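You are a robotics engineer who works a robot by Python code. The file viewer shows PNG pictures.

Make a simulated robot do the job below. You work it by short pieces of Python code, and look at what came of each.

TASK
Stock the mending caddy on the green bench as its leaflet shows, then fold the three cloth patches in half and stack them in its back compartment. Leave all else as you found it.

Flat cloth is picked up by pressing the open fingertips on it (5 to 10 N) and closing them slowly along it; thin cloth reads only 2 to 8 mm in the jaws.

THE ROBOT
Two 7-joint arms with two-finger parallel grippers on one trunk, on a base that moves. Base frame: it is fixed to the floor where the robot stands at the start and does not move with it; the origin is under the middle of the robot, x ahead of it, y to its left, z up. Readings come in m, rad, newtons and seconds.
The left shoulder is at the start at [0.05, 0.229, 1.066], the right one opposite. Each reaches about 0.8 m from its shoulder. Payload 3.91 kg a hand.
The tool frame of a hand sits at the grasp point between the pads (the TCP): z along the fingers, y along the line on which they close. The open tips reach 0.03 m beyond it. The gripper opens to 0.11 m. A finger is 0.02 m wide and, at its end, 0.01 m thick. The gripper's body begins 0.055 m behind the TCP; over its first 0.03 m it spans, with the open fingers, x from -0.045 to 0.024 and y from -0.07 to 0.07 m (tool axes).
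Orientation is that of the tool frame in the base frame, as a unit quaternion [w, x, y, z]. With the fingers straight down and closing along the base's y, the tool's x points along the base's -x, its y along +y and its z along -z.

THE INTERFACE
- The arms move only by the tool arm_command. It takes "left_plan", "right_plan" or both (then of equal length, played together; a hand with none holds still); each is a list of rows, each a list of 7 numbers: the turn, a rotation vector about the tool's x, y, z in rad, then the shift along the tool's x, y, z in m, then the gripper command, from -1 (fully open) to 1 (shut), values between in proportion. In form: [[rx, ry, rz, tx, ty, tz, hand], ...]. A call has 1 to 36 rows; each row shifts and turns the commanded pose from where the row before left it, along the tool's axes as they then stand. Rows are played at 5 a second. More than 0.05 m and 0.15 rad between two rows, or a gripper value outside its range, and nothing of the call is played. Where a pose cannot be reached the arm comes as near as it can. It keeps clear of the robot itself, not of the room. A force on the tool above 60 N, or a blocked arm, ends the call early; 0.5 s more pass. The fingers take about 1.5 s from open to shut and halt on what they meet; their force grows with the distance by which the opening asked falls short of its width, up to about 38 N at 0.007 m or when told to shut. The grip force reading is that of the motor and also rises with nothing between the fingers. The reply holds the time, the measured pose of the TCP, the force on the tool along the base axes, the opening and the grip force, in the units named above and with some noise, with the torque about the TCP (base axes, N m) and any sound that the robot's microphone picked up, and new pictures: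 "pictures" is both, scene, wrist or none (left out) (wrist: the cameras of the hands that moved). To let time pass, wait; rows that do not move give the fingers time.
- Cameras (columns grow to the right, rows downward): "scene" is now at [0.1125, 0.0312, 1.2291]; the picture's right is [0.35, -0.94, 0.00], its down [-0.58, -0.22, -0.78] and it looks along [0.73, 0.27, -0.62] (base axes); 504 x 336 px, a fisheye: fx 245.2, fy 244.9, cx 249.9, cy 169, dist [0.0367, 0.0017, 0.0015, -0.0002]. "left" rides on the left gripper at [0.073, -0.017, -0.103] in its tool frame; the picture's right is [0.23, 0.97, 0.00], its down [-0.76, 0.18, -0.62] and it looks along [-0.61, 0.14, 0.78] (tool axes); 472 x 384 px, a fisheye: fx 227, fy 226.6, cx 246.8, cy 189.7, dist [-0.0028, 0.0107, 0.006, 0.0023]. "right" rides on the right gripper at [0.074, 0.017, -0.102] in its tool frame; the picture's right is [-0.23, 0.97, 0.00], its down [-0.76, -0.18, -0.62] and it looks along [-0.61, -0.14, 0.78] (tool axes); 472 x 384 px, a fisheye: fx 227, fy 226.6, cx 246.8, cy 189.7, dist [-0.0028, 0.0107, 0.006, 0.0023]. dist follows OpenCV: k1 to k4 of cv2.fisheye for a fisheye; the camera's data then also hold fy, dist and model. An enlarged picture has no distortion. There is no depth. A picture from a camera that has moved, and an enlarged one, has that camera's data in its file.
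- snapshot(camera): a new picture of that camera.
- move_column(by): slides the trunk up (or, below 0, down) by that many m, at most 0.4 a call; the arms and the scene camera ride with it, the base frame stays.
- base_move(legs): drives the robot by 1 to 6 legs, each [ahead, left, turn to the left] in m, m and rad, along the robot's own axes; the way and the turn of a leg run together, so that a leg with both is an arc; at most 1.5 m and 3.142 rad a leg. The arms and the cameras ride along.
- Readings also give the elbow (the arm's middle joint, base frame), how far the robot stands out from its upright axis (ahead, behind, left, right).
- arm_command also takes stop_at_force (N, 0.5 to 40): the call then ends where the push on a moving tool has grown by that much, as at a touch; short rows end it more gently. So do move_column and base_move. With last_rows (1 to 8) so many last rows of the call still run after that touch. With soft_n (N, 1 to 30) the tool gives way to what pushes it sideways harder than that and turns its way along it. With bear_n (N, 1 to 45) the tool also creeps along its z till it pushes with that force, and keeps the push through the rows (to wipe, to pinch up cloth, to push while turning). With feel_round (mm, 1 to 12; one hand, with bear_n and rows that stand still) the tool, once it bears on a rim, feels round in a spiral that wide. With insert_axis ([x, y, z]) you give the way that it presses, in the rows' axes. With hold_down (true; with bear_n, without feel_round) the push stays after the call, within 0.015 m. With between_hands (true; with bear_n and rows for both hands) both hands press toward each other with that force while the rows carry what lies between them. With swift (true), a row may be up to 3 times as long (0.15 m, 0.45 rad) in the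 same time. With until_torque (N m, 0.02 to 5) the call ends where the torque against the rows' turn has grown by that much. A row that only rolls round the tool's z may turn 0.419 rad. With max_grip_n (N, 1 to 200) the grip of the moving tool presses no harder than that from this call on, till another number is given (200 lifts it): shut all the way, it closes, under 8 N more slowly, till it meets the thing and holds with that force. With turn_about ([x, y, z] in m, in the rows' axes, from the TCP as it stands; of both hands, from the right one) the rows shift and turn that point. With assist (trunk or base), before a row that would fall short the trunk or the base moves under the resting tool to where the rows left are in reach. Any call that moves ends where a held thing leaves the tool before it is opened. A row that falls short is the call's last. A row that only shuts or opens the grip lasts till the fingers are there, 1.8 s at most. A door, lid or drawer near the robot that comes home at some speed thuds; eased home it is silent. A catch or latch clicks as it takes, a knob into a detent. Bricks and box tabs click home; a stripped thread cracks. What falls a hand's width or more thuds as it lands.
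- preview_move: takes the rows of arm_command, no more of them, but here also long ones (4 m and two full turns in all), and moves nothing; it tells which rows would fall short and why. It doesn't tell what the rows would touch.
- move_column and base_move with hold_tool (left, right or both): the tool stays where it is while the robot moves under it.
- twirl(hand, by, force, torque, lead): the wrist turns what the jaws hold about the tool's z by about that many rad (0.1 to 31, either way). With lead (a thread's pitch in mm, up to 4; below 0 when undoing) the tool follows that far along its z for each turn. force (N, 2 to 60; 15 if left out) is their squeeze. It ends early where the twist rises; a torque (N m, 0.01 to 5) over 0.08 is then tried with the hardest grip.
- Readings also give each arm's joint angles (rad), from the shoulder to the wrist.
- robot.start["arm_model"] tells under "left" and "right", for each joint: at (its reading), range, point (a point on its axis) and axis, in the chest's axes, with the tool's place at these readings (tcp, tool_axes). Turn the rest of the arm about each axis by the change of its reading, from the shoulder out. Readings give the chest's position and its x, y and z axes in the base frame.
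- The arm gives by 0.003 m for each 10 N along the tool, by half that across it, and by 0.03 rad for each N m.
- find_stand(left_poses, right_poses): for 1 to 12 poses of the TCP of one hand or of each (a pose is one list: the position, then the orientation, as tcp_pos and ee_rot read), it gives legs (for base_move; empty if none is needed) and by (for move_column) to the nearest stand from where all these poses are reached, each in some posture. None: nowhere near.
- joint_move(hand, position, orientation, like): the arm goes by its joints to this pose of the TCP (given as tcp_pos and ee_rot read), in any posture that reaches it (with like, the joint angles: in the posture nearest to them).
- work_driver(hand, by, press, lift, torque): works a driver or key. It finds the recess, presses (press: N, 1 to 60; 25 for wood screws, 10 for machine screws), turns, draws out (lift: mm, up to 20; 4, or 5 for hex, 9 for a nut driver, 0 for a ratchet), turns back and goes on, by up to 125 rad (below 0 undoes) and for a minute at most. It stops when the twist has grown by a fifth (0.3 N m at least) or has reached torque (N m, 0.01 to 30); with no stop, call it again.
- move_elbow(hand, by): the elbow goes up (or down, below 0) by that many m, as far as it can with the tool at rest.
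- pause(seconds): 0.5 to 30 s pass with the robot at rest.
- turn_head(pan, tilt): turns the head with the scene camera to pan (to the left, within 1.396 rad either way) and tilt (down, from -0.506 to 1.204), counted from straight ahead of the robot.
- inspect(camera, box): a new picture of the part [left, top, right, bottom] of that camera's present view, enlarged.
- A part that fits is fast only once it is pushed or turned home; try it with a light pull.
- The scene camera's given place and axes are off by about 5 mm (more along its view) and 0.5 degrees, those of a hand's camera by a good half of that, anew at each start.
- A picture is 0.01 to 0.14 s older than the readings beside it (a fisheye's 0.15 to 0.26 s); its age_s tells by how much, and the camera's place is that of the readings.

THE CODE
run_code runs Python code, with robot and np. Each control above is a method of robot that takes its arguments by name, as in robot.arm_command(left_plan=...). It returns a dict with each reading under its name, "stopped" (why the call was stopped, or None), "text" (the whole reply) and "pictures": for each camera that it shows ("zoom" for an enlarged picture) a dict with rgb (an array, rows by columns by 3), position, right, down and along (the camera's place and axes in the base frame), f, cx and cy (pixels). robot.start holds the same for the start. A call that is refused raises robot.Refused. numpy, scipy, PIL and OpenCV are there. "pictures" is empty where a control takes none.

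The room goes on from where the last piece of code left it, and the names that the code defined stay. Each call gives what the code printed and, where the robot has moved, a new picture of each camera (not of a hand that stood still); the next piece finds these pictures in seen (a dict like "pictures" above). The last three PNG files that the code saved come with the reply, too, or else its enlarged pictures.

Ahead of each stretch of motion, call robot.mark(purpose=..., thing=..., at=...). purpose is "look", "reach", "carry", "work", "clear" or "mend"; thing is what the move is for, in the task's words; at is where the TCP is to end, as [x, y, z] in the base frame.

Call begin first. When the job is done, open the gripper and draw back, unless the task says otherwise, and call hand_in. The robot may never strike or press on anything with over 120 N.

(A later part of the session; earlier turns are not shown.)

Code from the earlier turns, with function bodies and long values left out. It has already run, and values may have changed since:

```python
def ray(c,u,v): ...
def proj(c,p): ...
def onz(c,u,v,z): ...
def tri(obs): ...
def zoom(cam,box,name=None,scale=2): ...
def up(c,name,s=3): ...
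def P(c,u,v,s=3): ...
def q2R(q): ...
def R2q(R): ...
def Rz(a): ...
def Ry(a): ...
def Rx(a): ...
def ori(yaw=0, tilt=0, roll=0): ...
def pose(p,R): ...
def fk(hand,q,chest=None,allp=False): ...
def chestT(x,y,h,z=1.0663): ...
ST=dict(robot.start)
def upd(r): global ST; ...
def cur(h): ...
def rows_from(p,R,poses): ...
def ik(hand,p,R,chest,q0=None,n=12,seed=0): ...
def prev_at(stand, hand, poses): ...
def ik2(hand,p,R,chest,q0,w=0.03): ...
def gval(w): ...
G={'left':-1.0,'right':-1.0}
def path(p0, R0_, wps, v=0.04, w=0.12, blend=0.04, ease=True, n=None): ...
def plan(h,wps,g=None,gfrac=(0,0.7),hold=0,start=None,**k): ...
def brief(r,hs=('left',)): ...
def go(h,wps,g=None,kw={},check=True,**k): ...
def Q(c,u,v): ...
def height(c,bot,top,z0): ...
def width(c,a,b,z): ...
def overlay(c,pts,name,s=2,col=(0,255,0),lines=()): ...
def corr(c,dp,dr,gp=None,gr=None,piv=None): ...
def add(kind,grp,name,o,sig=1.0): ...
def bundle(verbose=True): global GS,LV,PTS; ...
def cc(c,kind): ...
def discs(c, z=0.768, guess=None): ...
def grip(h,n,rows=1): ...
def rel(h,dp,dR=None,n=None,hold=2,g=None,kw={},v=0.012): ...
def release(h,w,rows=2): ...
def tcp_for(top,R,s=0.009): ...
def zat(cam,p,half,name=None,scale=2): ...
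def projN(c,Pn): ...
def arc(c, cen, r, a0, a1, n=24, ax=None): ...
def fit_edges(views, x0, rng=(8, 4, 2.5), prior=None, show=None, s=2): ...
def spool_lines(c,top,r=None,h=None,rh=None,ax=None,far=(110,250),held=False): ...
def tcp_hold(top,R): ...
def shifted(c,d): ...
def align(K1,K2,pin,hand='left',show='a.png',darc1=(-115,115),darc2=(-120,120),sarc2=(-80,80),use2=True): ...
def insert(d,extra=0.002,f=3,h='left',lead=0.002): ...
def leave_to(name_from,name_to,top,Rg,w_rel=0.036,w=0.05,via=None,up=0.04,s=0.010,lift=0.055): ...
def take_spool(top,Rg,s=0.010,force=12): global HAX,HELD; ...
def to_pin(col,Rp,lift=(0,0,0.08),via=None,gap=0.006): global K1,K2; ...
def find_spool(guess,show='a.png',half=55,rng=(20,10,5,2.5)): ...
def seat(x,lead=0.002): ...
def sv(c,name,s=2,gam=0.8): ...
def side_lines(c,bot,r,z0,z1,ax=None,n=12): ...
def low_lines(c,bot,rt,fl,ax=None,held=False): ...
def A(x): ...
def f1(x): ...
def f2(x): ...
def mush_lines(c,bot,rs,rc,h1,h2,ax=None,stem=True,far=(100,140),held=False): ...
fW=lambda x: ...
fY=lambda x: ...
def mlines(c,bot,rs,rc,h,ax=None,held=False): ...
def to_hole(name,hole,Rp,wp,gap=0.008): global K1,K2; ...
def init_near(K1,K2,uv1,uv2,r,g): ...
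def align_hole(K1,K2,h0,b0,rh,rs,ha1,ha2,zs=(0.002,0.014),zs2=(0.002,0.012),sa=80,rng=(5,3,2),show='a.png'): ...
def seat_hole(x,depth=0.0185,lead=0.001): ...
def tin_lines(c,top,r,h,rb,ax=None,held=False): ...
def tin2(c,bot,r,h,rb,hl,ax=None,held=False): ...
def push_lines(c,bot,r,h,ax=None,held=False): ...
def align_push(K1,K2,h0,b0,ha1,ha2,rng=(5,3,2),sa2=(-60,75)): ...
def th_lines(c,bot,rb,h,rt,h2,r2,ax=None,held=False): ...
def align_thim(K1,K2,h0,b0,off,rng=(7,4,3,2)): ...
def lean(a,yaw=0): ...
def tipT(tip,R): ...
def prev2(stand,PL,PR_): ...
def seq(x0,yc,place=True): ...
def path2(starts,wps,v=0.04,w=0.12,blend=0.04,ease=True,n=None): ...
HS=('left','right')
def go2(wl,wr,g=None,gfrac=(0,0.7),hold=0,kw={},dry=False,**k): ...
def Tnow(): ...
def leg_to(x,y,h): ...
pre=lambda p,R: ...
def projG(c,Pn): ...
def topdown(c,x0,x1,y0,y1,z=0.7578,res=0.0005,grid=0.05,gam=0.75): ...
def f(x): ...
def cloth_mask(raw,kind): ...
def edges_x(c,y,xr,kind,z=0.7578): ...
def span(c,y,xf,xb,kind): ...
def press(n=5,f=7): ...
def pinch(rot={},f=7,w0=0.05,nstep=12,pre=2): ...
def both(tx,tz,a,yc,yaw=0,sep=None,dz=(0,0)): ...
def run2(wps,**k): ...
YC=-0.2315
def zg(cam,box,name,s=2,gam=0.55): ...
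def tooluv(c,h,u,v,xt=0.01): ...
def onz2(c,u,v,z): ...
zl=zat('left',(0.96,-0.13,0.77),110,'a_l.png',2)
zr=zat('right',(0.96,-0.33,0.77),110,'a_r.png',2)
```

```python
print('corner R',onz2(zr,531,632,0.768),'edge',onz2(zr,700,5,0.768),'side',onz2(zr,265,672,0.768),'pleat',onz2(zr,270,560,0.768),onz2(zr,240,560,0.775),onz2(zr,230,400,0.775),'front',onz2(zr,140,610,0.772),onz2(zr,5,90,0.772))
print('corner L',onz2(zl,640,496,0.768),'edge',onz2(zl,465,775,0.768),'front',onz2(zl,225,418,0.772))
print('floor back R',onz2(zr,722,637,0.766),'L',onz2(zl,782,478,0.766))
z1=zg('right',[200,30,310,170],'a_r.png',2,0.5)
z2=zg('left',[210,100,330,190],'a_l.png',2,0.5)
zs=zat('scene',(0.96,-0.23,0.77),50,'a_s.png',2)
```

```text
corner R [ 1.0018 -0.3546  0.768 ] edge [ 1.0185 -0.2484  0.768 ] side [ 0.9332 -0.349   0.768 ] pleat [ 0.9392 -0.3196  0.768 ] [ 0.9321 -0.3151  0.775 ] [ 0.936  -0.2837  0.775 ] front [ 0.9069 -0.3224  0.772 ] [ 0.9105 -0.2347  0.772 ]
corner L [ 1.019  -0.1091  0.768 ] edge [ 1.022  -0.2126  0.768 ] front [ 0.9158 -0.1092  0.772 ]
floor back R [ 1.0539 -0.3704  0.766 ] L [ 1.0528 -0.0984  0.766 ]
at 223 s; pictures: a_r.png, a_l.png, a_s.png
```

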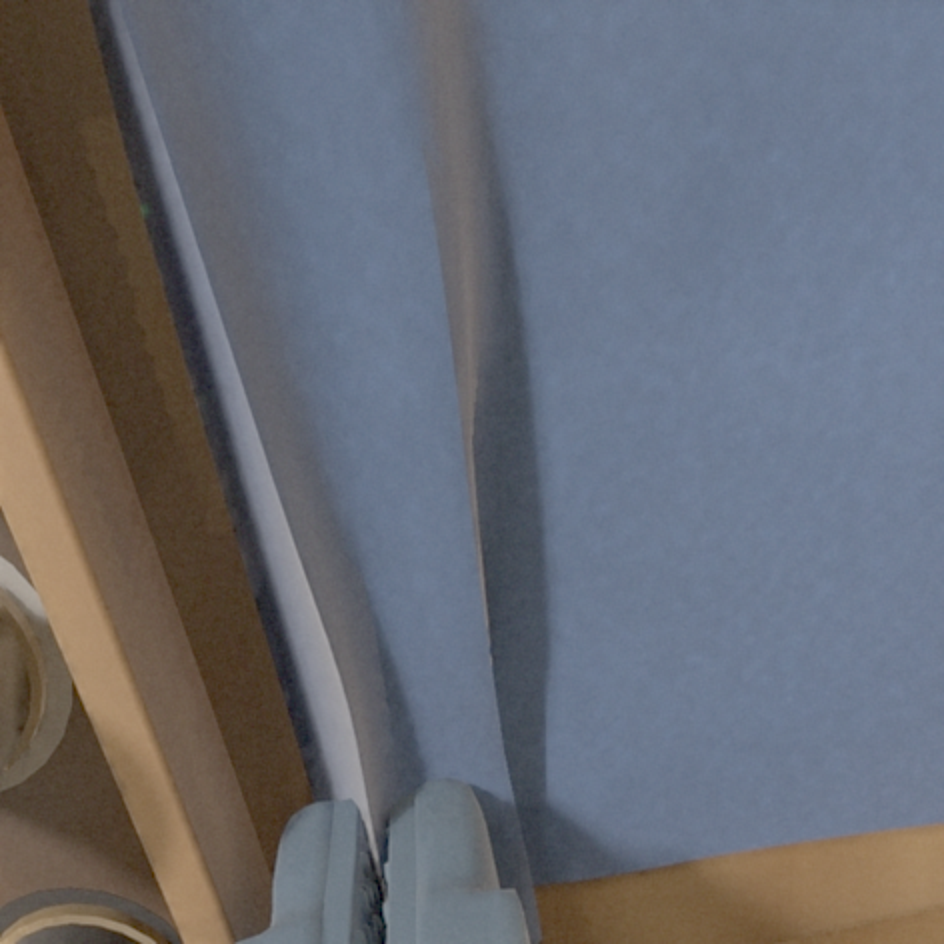

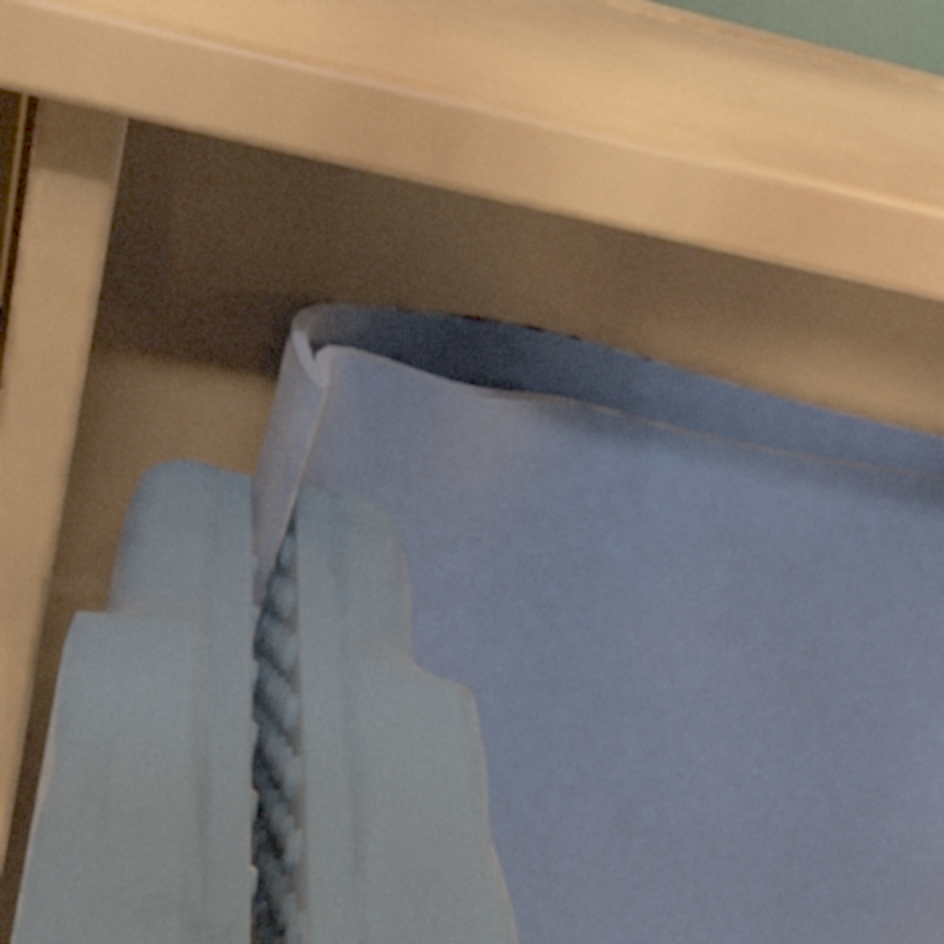

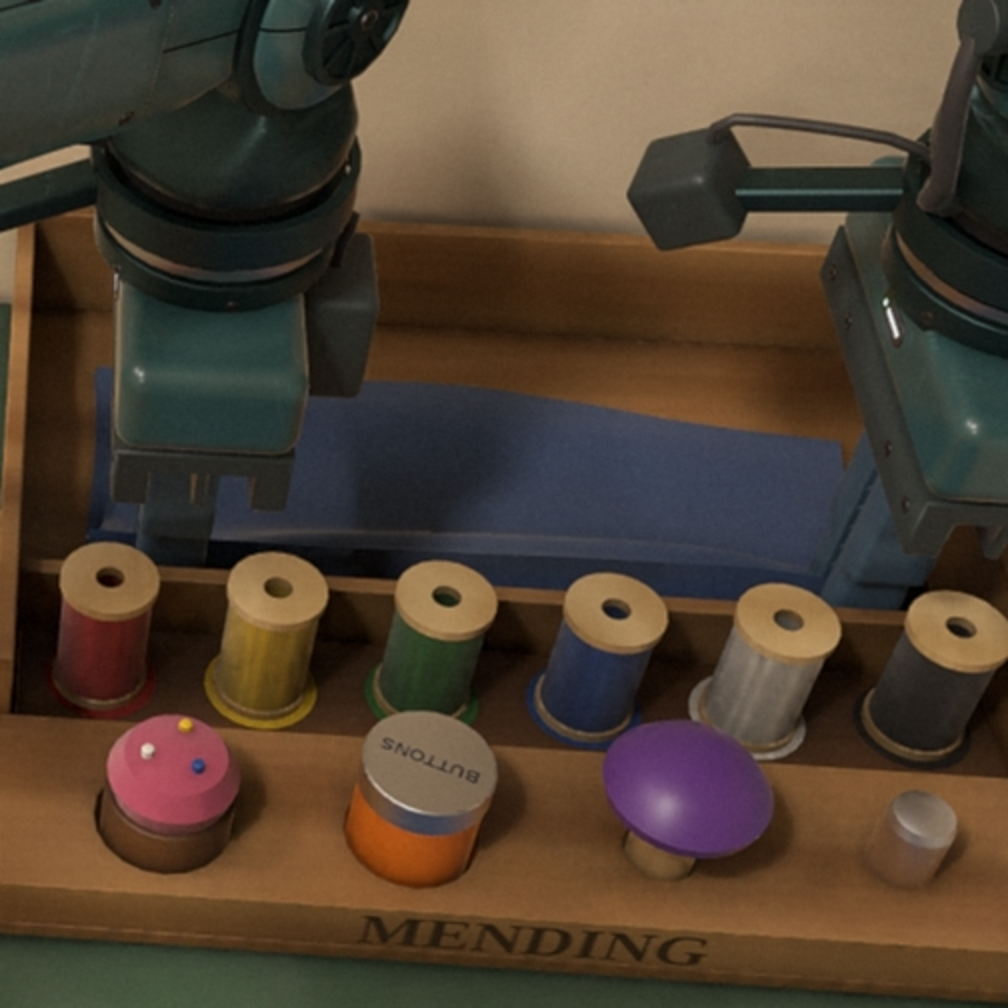

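```python
for tx,tz,a in [(1.035,0.90,47),(1.04,0.89,47),(1.045,0.89,47),(1.04,0.89,40),(1.04,0.89,35),(1.045,0.89,52)]:
    print(tx,tz,a); run2([both(0.935,0.86,12,YC),both(0.98,0.90,30,YC),both(tx,tz,a,YC)],dry=True)
print(ST['chest position'])
```

```text
1.035 0.9 47
PREVIEW 9 every row is in reach
1.04 0.89 47
PREVIEW 9 every row is in reach
1.045 0.89 47
PREVIEW 9 every row is in reach
1.04 0.89 40
PREVIEW 8 every row is in reach
1.04 0.89 35
PREVIEW 8 every row is in reach
1.045 0.89 52
PREVIEW 10 every row is in reach
[0.3097, -0.0798, 1.1391]
at 223 s; pictures: scene
```

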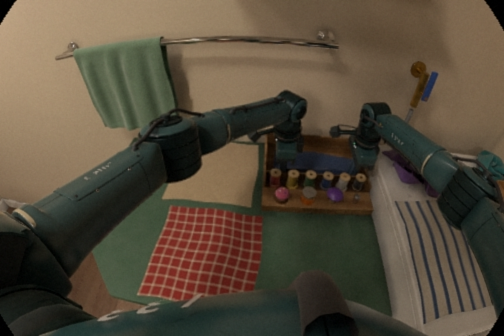

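```python
w=both(1.038,0.897,38,YC)
robot.mark(purpose='mend',thing='blue cloth patch',at=[float(a) for a in w[0][0]])
r=run2([both(0.93,0.86,10,YC),both(0.975,0.905,25,YC),w],v=0.018,hold=2,kw=dict(stop_at_force=10) if False else {})
zl=zat('left',(1.02,-0.13,0.81),90,'a_l.png',2)
zr=zat('right',(1.02,-0.30,0.81),110,'a_r.png',2)
zs=zat('scene',(1.0,-0.23,0.80),55,'a_s.png',2)
```

```text
left t 226.9 p [1.0203, -0.129, 0.9199] z [ 0.615 -0.004 -0.789] y [ 0.789 -0.002  0.615] F [0.0, -1.8, 0.2] T [-0.02, 0.04, -0.01] open 0.0023 37.4 q [1.454, 0.023, -1.593, 0.744, 0.951, -1.068, -0.538]
right t 226.9 p [1.0203, -0.3331, 0.9205] z [ 0.612  0.    -0.791] y [0.791 0.001 0.612] F [-0.3, 2.1, -2.5] T [-0.05, -0.19, -0.02] open 0.0025 38.2 q [1.368, 0.269, -1.34, 0.773, -2.093, 0.939, -1.136]
["left joints allow a turn about the tool's z of: [2.443, -3.84]", "right joints allow a turn about the tool's z of: [4.363, -1.92]"]
at 227 s; pictures: scene, right, left, a_l.png, a_r.png, a_s.png
```

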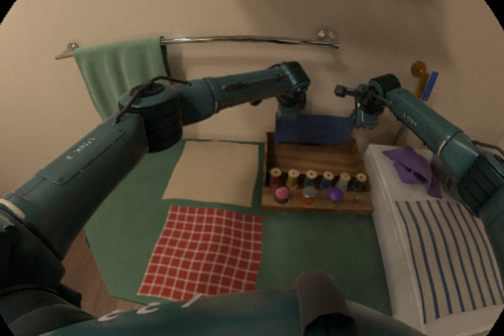

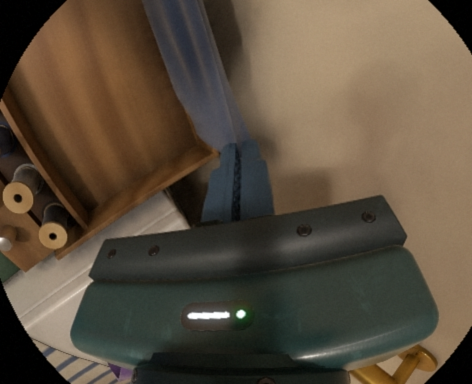

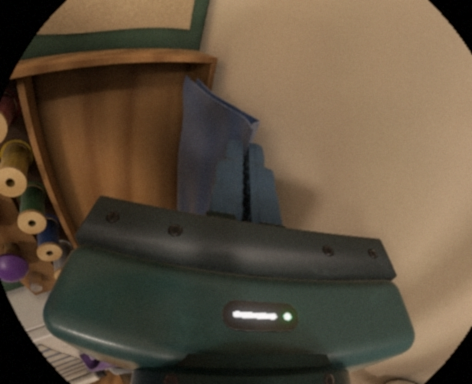

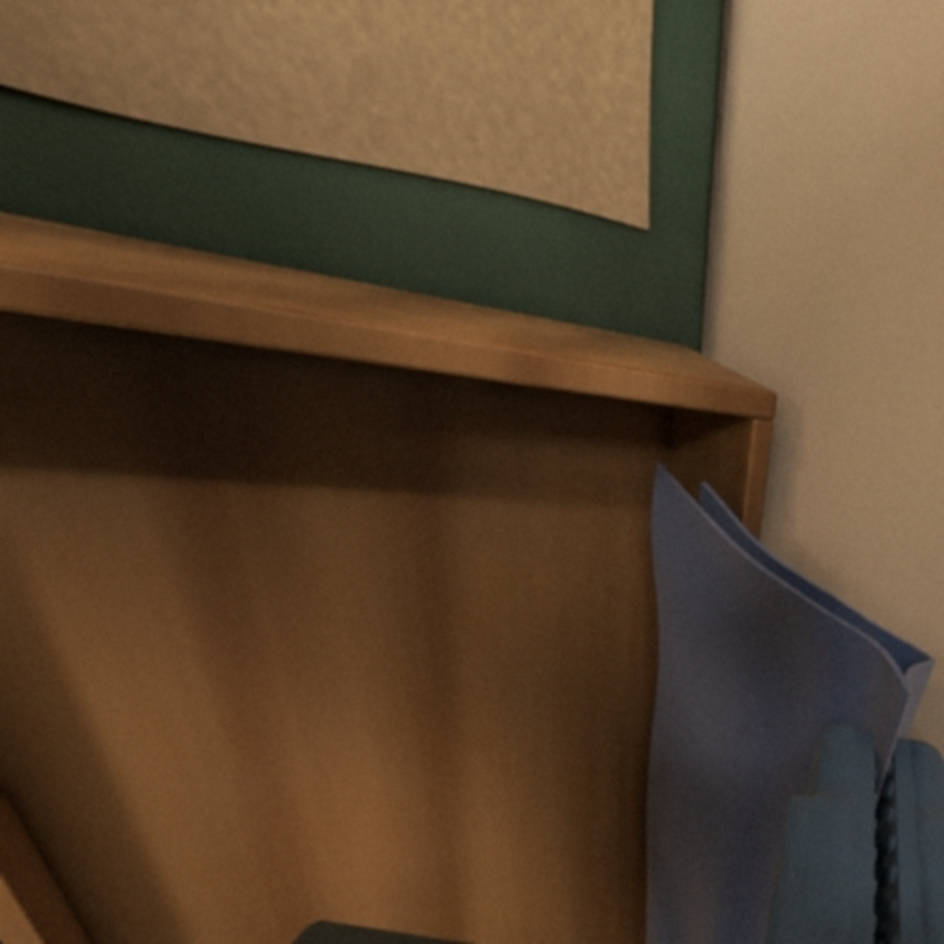

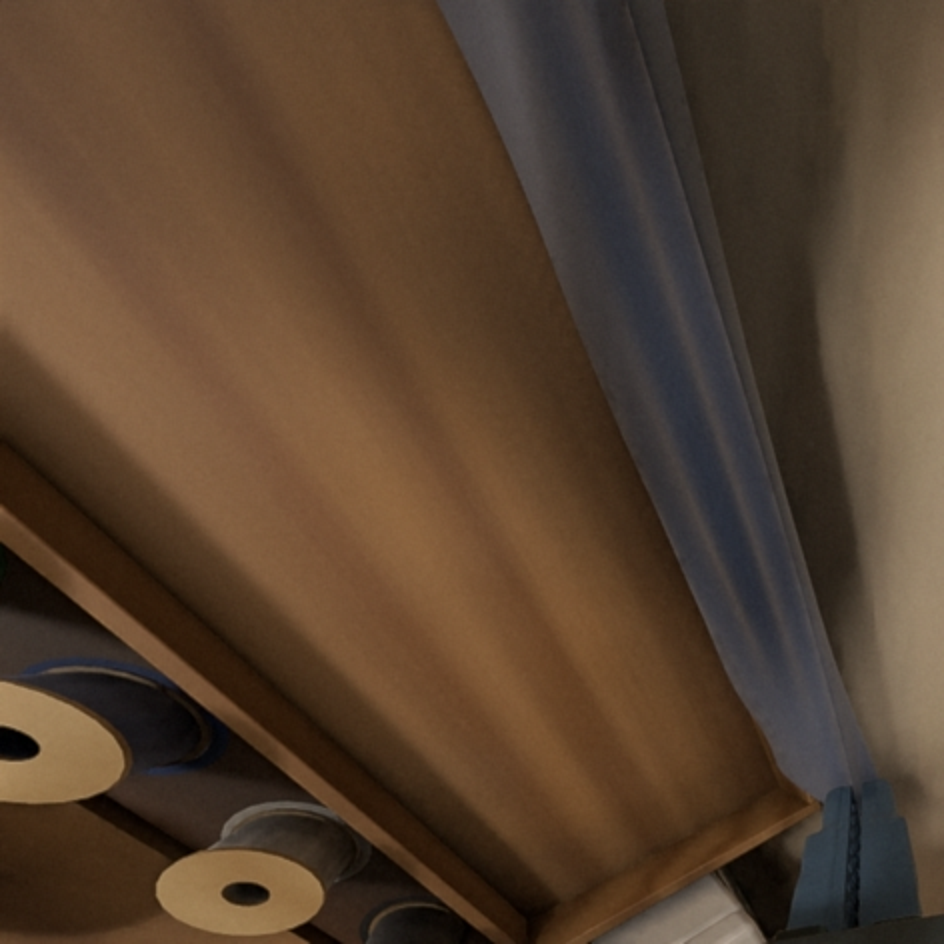

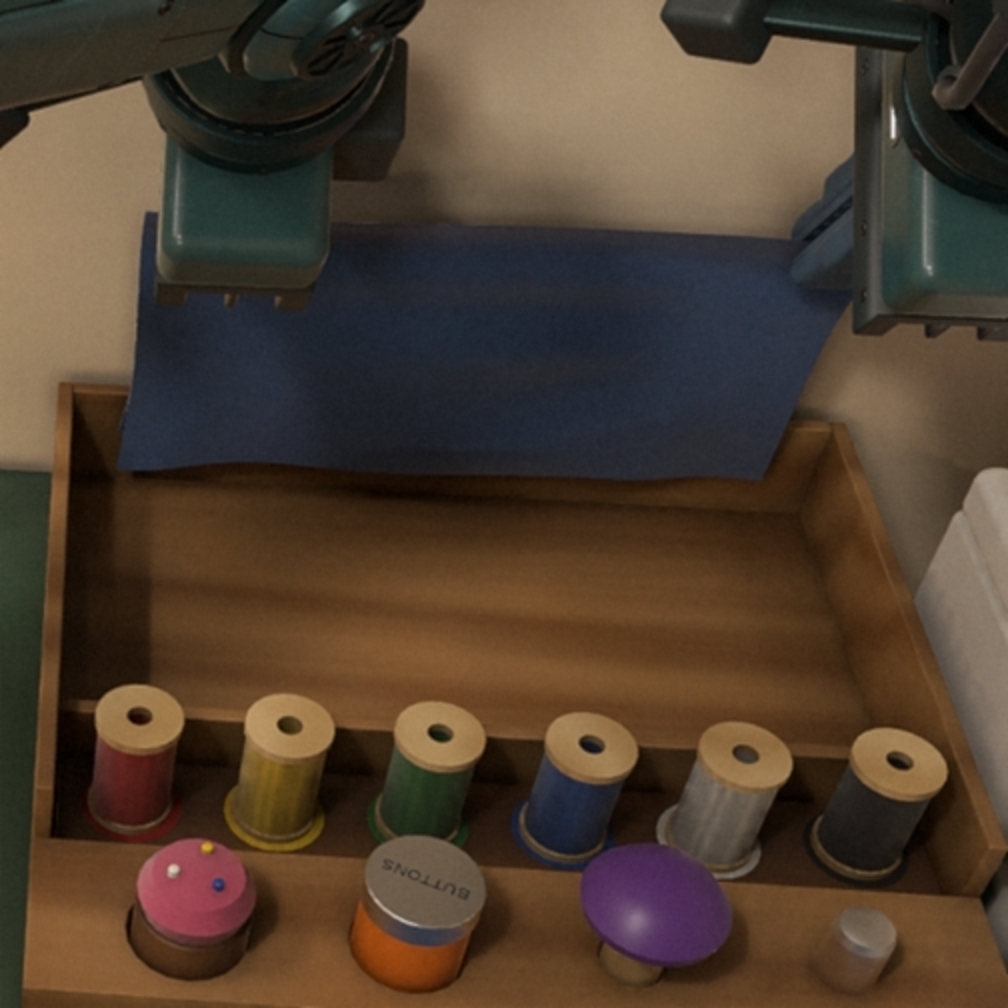

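```python
def ray2(c,u,v):
    o=np.array(c['position']); d=np.array(c['along'])+np.array(c['right'])*((u/2-c['cx'])/c['f'])+np.array(c['down'])*((v/2-c['cy'])/c['f'])
    return o,d/np.linalg.norm(d)
def tri2(*obs):
    A=np.zeros((3,3)); b=np.zeros(3); rs=[ray2(*o) for o in obs]
    for o,d in rs: M=np.eye(3)-np.outer(d,d); A+=M; b+=M@o
    p=np.linalg.solve(A,b); return np.round(p,4),[round(float(np.linalg.norm(np.cross(p-o,d))),4) for o,d in rs]
def ony2(c,u,v,y):
    o,d=ray2(c,u,v); return np.round(o+d*(y-o[1])/d[1],4)
print('near L',tri2((zl,658,463),(zs,118,468)))
print('fold L',tri2((zl,932,659),(zs,146,212)))
print('wall top inner corner',tri2((zl,752,418),(zs,72,392)),'floor corner',tri2((zl,672,445),(zs,72,478)))
print('far L',ony2(zl,703,482,-0.106),ony2(zl,703,482,-0.11))
print('near R',tri2((zr,735,690),(zs,763,479)))
```

```text
near L (array([ 1.0485, -0.1047,  0.7746]), [0.0003, 0.0003])
fold L (array([ 1.05  , -0.1066,  0.8913]), [0.0005, 0.0005])
wall top inner corner (array([ 1.058 , -0.0852,  0.8039]), [0.0005, 0.0005]) floor corner (array([ 1.052 , -0.0937,  0.7692]), [0.0072, 0.0072])
far L [ 1.0575 -0.106   0.7833] [ 1.0661 -0.11    0.7674]
near R (array([ 1.0311, -0.3194,  0.8065]), [0.0233, 0.0233])
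at 227 s; pictures: none, as the robot has not moved
```

```python
w=both(0.918,0.781,5,YC)
robot.mark(purpose='carry',thing='blue cloth patch',at=[float(a) for a in w[0][0]])
r=run2([both(1.035,0.884,38,YC),both(1.012,0.870,36,YC),both(0.990,0.855,32,YC),both(0.962,0.831,24,YC)],v=0.011,blend=0.005)
zl=zat('left',(1.0,-0.11,0.79),80,'a_l.png',2)
zr=zat('right',(1.0,-0.32,0.79),100,'a_r.png',2)
zs=zat('scene',(1.0,-0.23,0.79),55,'a_s.png',2)
```

```text
left t 229.9 p [0.95, -0.1303, 0.8574] z [ 0.406 -0.001 -0.914] y [0.914 0.002 0.406] F [0.5, -1.2, 0.1] T [0.06, 0.03, 0.02] open 0.0023 37.8 q [1.375, 0.091, -1.593, 0.932, 1.065, -1.208, -0.483]
right t 229.9 p [0.9502, -0.334, 0.8578] z [ 0.409  0.003 -0.912] y [0.912 0.001 0.409] F [0.2, 1.1, -1.6] T [-0.07, -0.09, -0.02] open 0.0025 38.1 q [1.286, 0.386, -1.382, 0.997, -2.033, 1.117, -1.059]
["left joints allow a turn about the tool's z of: [2.618, -4.014]", "right joints allow a turn about the tool's z of: [4.363, -1.92]"]
at 230 s; pictures: scene, right, left, a_l.png, a_r.png, a_s.png
```

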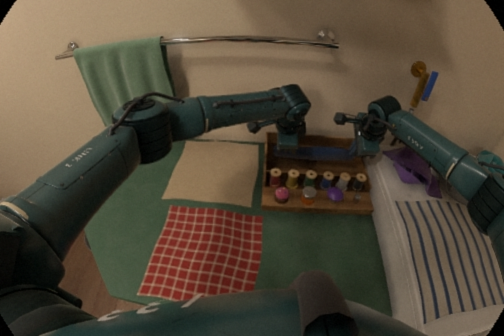

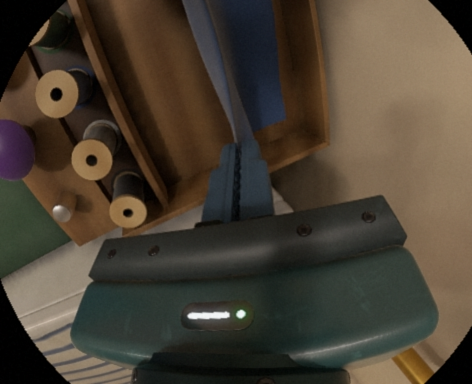

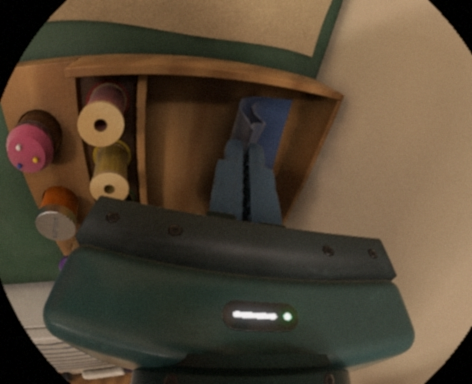

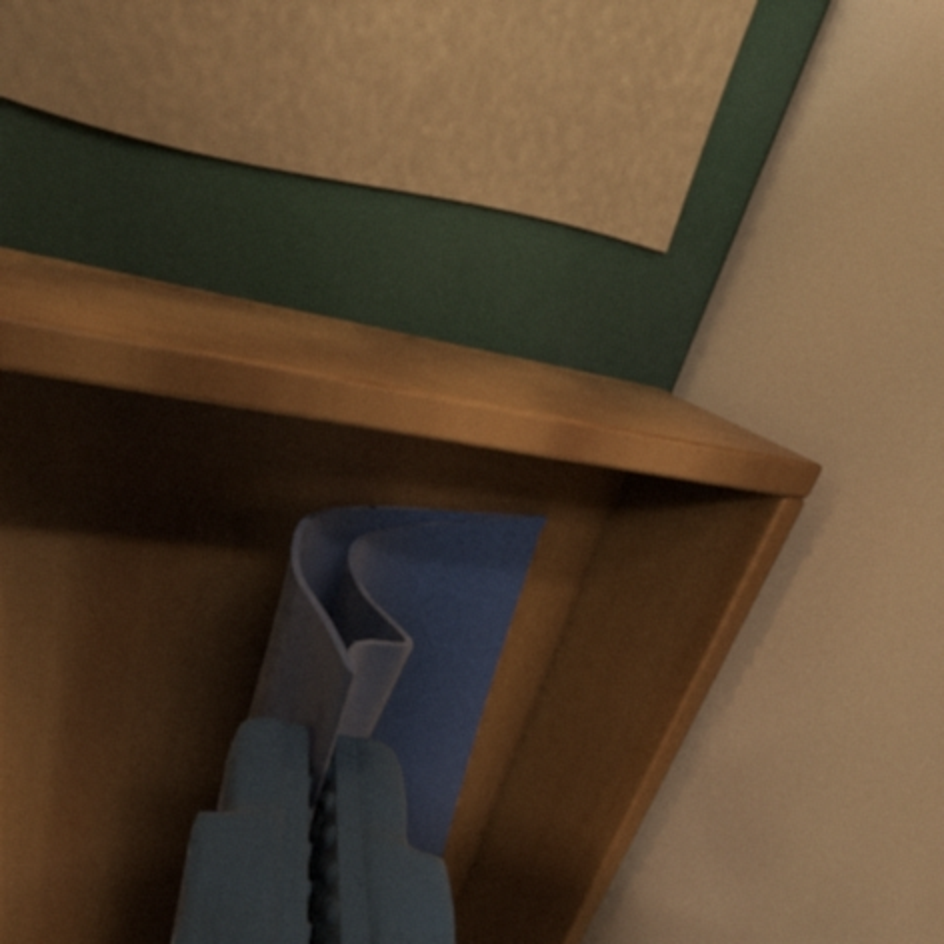

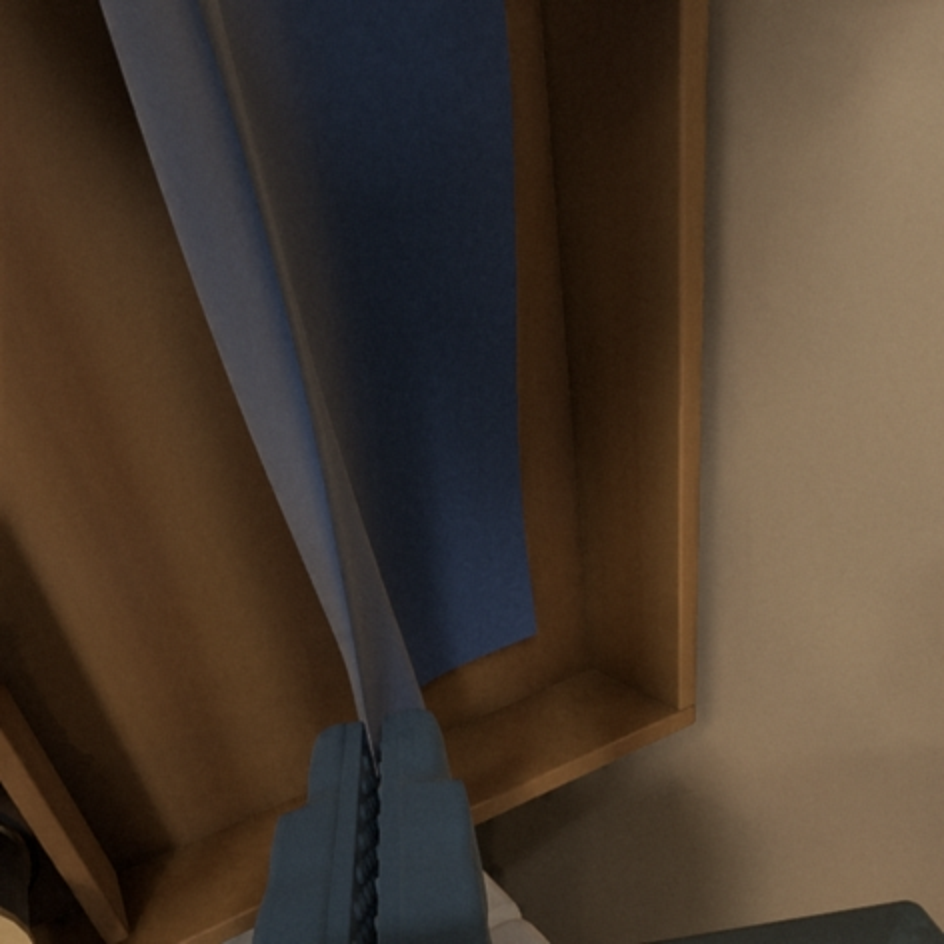

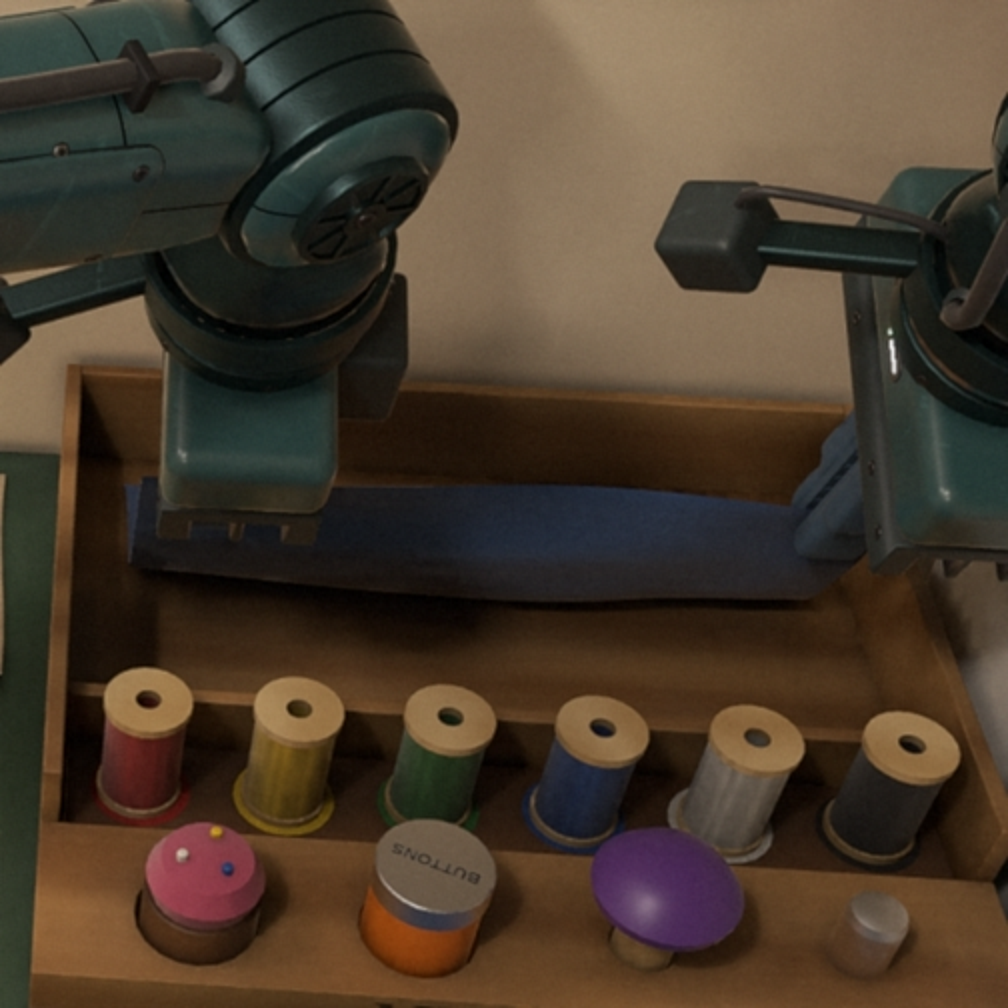

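```python
print('corner L',tri2((zl,546,518),(zs,124,486)),onz2(zl,546,518,0.766),'wall foot',onz2(zl,620,477,0.764),onz2(zl,455,905,0.764))
print('corner R',onz2(zr,537,635,0.766),onz2(zr,505,5,0.766),'wall foot',onz2(zr,585,668,0.764),onz2(zr,540,5,0.764))
for uv in [(350,670),(330,625),(298,570),(300,520),(340,508),(400,508),(410,643),(380,605),(350,560),(370,532),(450,520)]:
    print(uv,ony2(zl,*uv,-0.1055))
```

```text
corner L (array([ 1.0416, -0.1057,  0.7629]), [0.0012, 0.0012]) [ 1.0401 -0.1059  0.766 ] wall foot [ 1.0573 -0.0963  0.764 ] [ 1.0577 -0.2136  0.764 ]
corner R [ 1.0376 -0.3517  0.766 ] [ 1.0471 -0.2239  0.766 ] wall foot [ 1.0545 -0.3694  0.764 ] [ 1.0566 -0.2245  0.764 ]
(350, 670) [ 0.9568 -0.1055  0.8419]
(330, 625) [ 0.96   -0.1055  0.8284]
(298, 570) [ 0.9634 -0.1055  0.809 ]
(300, 520) [ 0.9736 -0.1055  0.7858]
(340, 508) [ 0.9855 -0.1055  0.7768]
(400, 508) [ 1.0004 -0.1055  0.7725]
(410, 643) [ 0.9704 -0.1055  0.8329]
(380, 605) [ 0.972  -0.1055  0.8203]
(350, 560) [ 0.9752 -0.1055  0.8028]
(370, 532) [ 0.9861 -0.1055  0.7882]
(450, 520) [ 1.0096 -0.1055  0.7763]
at 230 s; pictures: none, as the robot has not moved
```

```python
r=run2([both(0.941,0.812,17,YC),both(0.925,0.793,10,YC),both(0.9175,0.777,4,YC)],v=0.010,w=0.07,blend=0.005,kw=dict(stop_at_force=8))
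zl=zat('left',(0.97,-0.12,0.77),100,'a_l.png',2)
zr=zat('right',(0.97,-0.32,0.77),110,'a_r.png',2)
zs=zat('scene',(0.97,-0.23,0.78),55,'a_s.png',2)
```

```text
left t 233.2 p [0.9154, -0.1301, 0.8076] z [ 0.073  0.006 -0.997] y [0.997 0.001 0.074] F [-0.3, -0.3, 0.9] T [0.01, -0.08, 0.01] open 0.0023 38.5 q [1.293, -0.052, -1.494, 0.586, 1.285, -1.342, -0.771]
right t 233.2 p [0.9149, -0.3325, 0.8079] z [ 0.072 -0.004 -0.997] y [ 0.997 -0.001  0.072] F [0.1, -0.1, -0.2] T [0.0, -0.04, 0.01] open 0.0023 38.1 q [1.271, 0.216, -1.389, 0.658, -1.866, 1.34, -1.265]
["left joints allow a turn about the tool's z of: [2.269, -3.84]", "right joints allow a turn about the tool's z of: [4.363, -1.745]"]
at 233 s; pictures: scene, right, left, a_l.png, a_r.png, a_s.png
```

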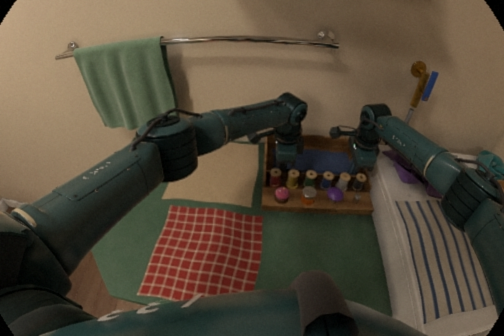

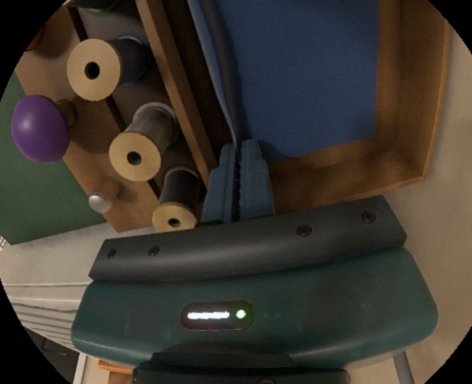

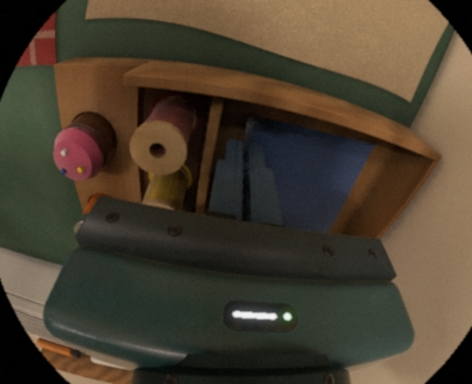

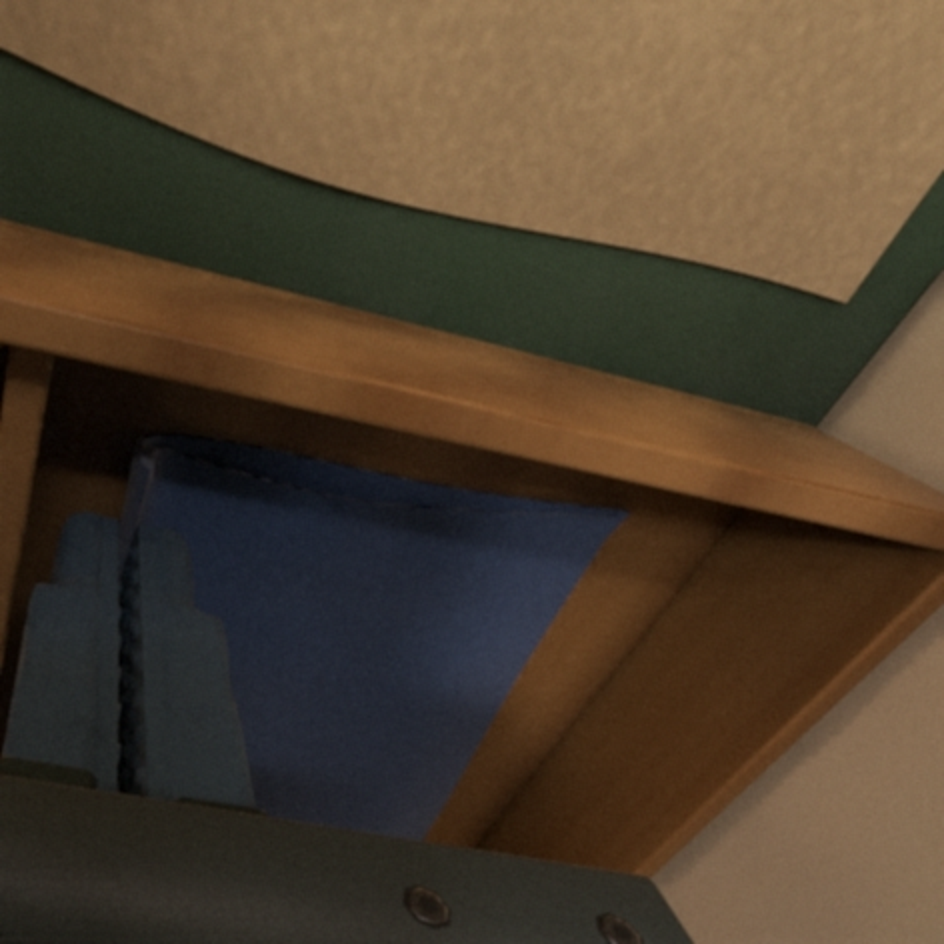

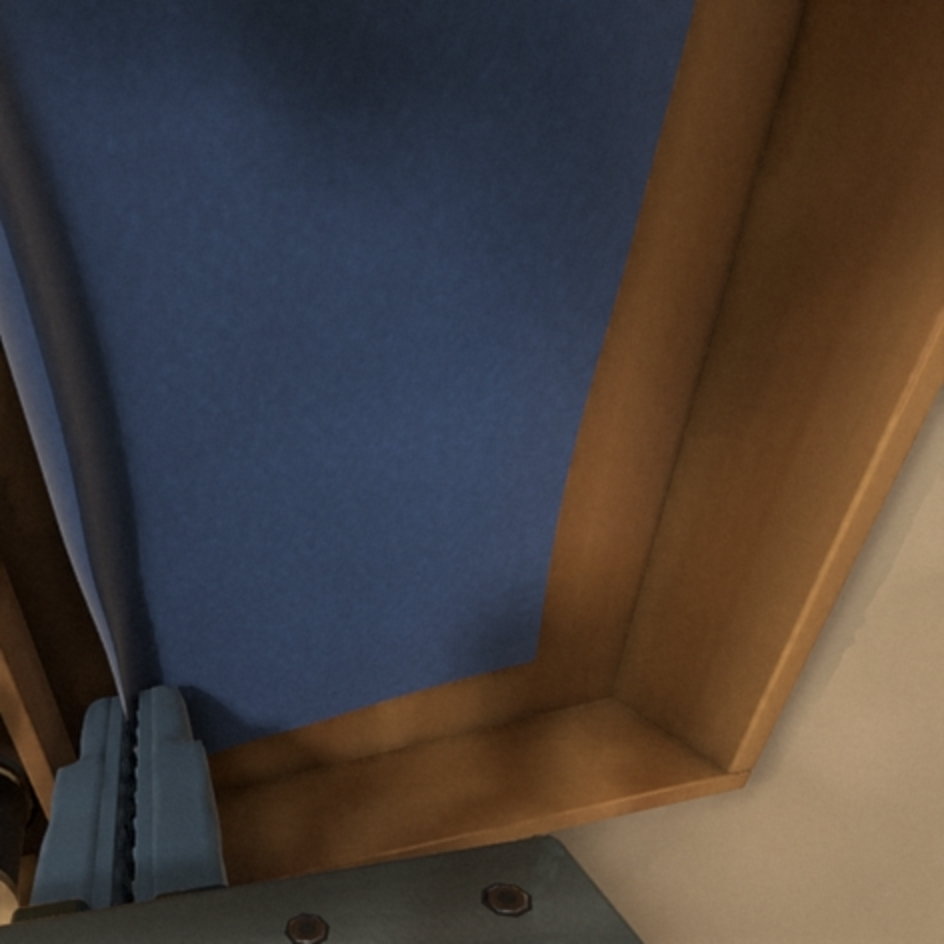

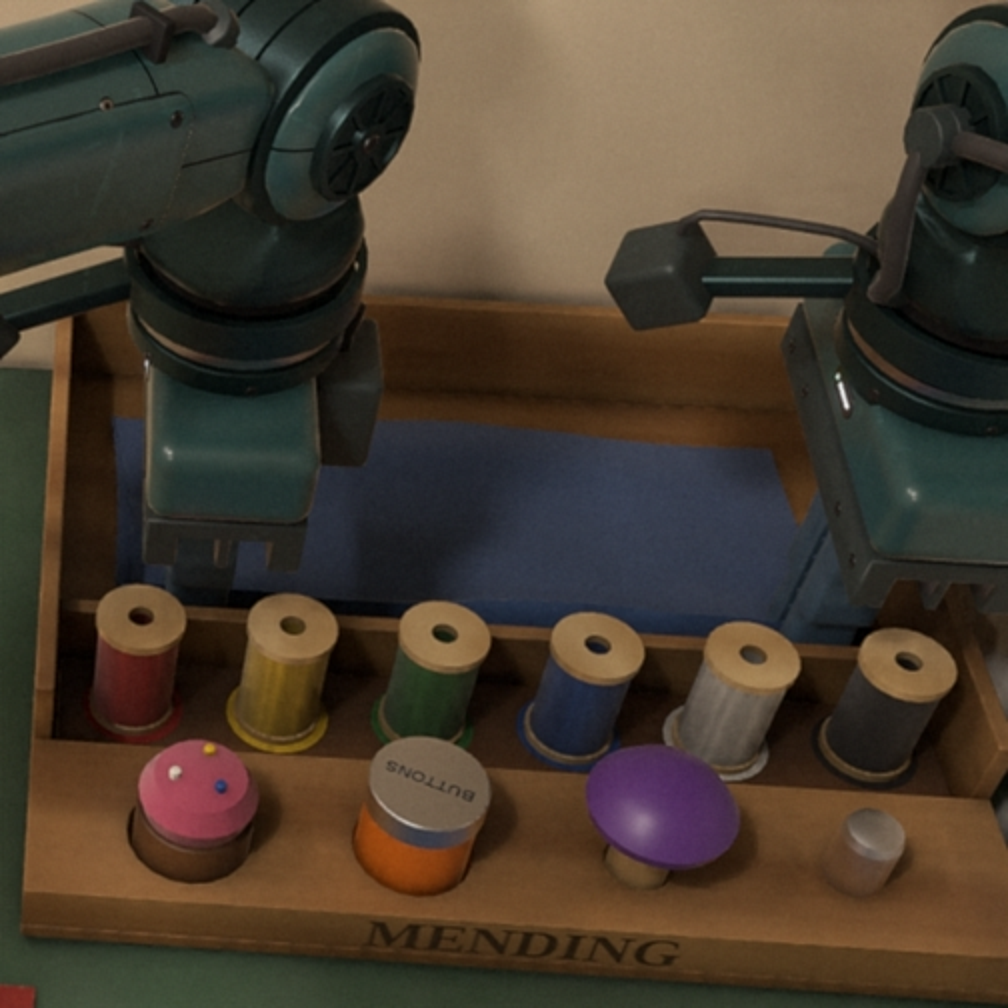

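```python
def letgo(w=0.013,dx=0.002,n=3):
    pl={}
    for h in HS:
        p,R=cur(h); t=R.T@np.array([dx,0,0.])
        pl[h+'_plan']=[[0,0,0,*[float(a) for a in t],gval(w)]]+[[0,0,0,0,0,0,gval(w)]]*(n-1)
    r=upd(robot.arm_command(**pl,pictures='none'))
    for h in HS: G[h]=gval(w)
    brief(r,HS); return r
w=both(0.915,0.865,4,YC)
robot.mark(purpose='clear',thing='blue cloth patch',at=[float(a) for a in w[0][0]])
letgo()
r=run2([both(0.92,0.81,4,YC),w],v=0.018)
zl=zat('left',(0.97,-0.14,0.77),90,'a_l.png',2)
zr=zat('right',(0.97,-0.30,0.77),100,'a_r.png',2)
```

```text
left t 233.9 p [0.9173, -0.1296, 0.8076] z [ 0.074  0.003 -0.997] y [0.997 0.001 0.074] F [0.1, -0.5, 0.4] T [0.06, 0.03, 0.02] open 0.0133 0.1 q [1.295, -0.061, -1.492, 0.564, 1.286, -1.34, -0.785]
right t 233.9 p [0.9168, -0.3333, 0.8077] z [ 0.071 -0.003 -0.997] y [ 0.997 -0.003  0.071] F [0.1, -0.3, -0.2] T [0.02, 0.02, 0.0] open 0.0133 0.0 q [1.274, 0.204, -1.388, 0.632, -1.864, 1.339, -1.278]
["left joints allow a turn about the tool's z of: [2.094, -3.84]", "right joints allow a turn about the tool's z of: [4.363, -1.745]"]
left t 235.8 p [0.9137, -0.1304, 0.8946] z [ 0.072  0.004 -0.997] y [0.997 0.004 0.072] F [0.1, -0.5, 0.3] T [0.06, 0.02, 0.0] open 0.0133 0.1 q [1.429, 0.03, -1.47, 0.78, 1.342, -1.496, -0.682]
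right t 235.8 p [0.9128, -0.3328, 0.8949] z [ 0.074 -0.003 -0.997] y [ 0.997 -0.001  0.074] F [-0.1, 0.0, -0.5] T [-0.02, -0.02, 0.02] open 0.0133 0.0 q [1.395, 0.3, -1.367, 0.838, -1.829, 1.503, -1.183]
["left joints allow a turn about the tool's z of: [2.269, -3.665]", "right joints allow a turn about the tool's z of: [4.189, -1.745]"]
at 236 s; pictures: scene, right, left, a_l.png, a_r.png
```

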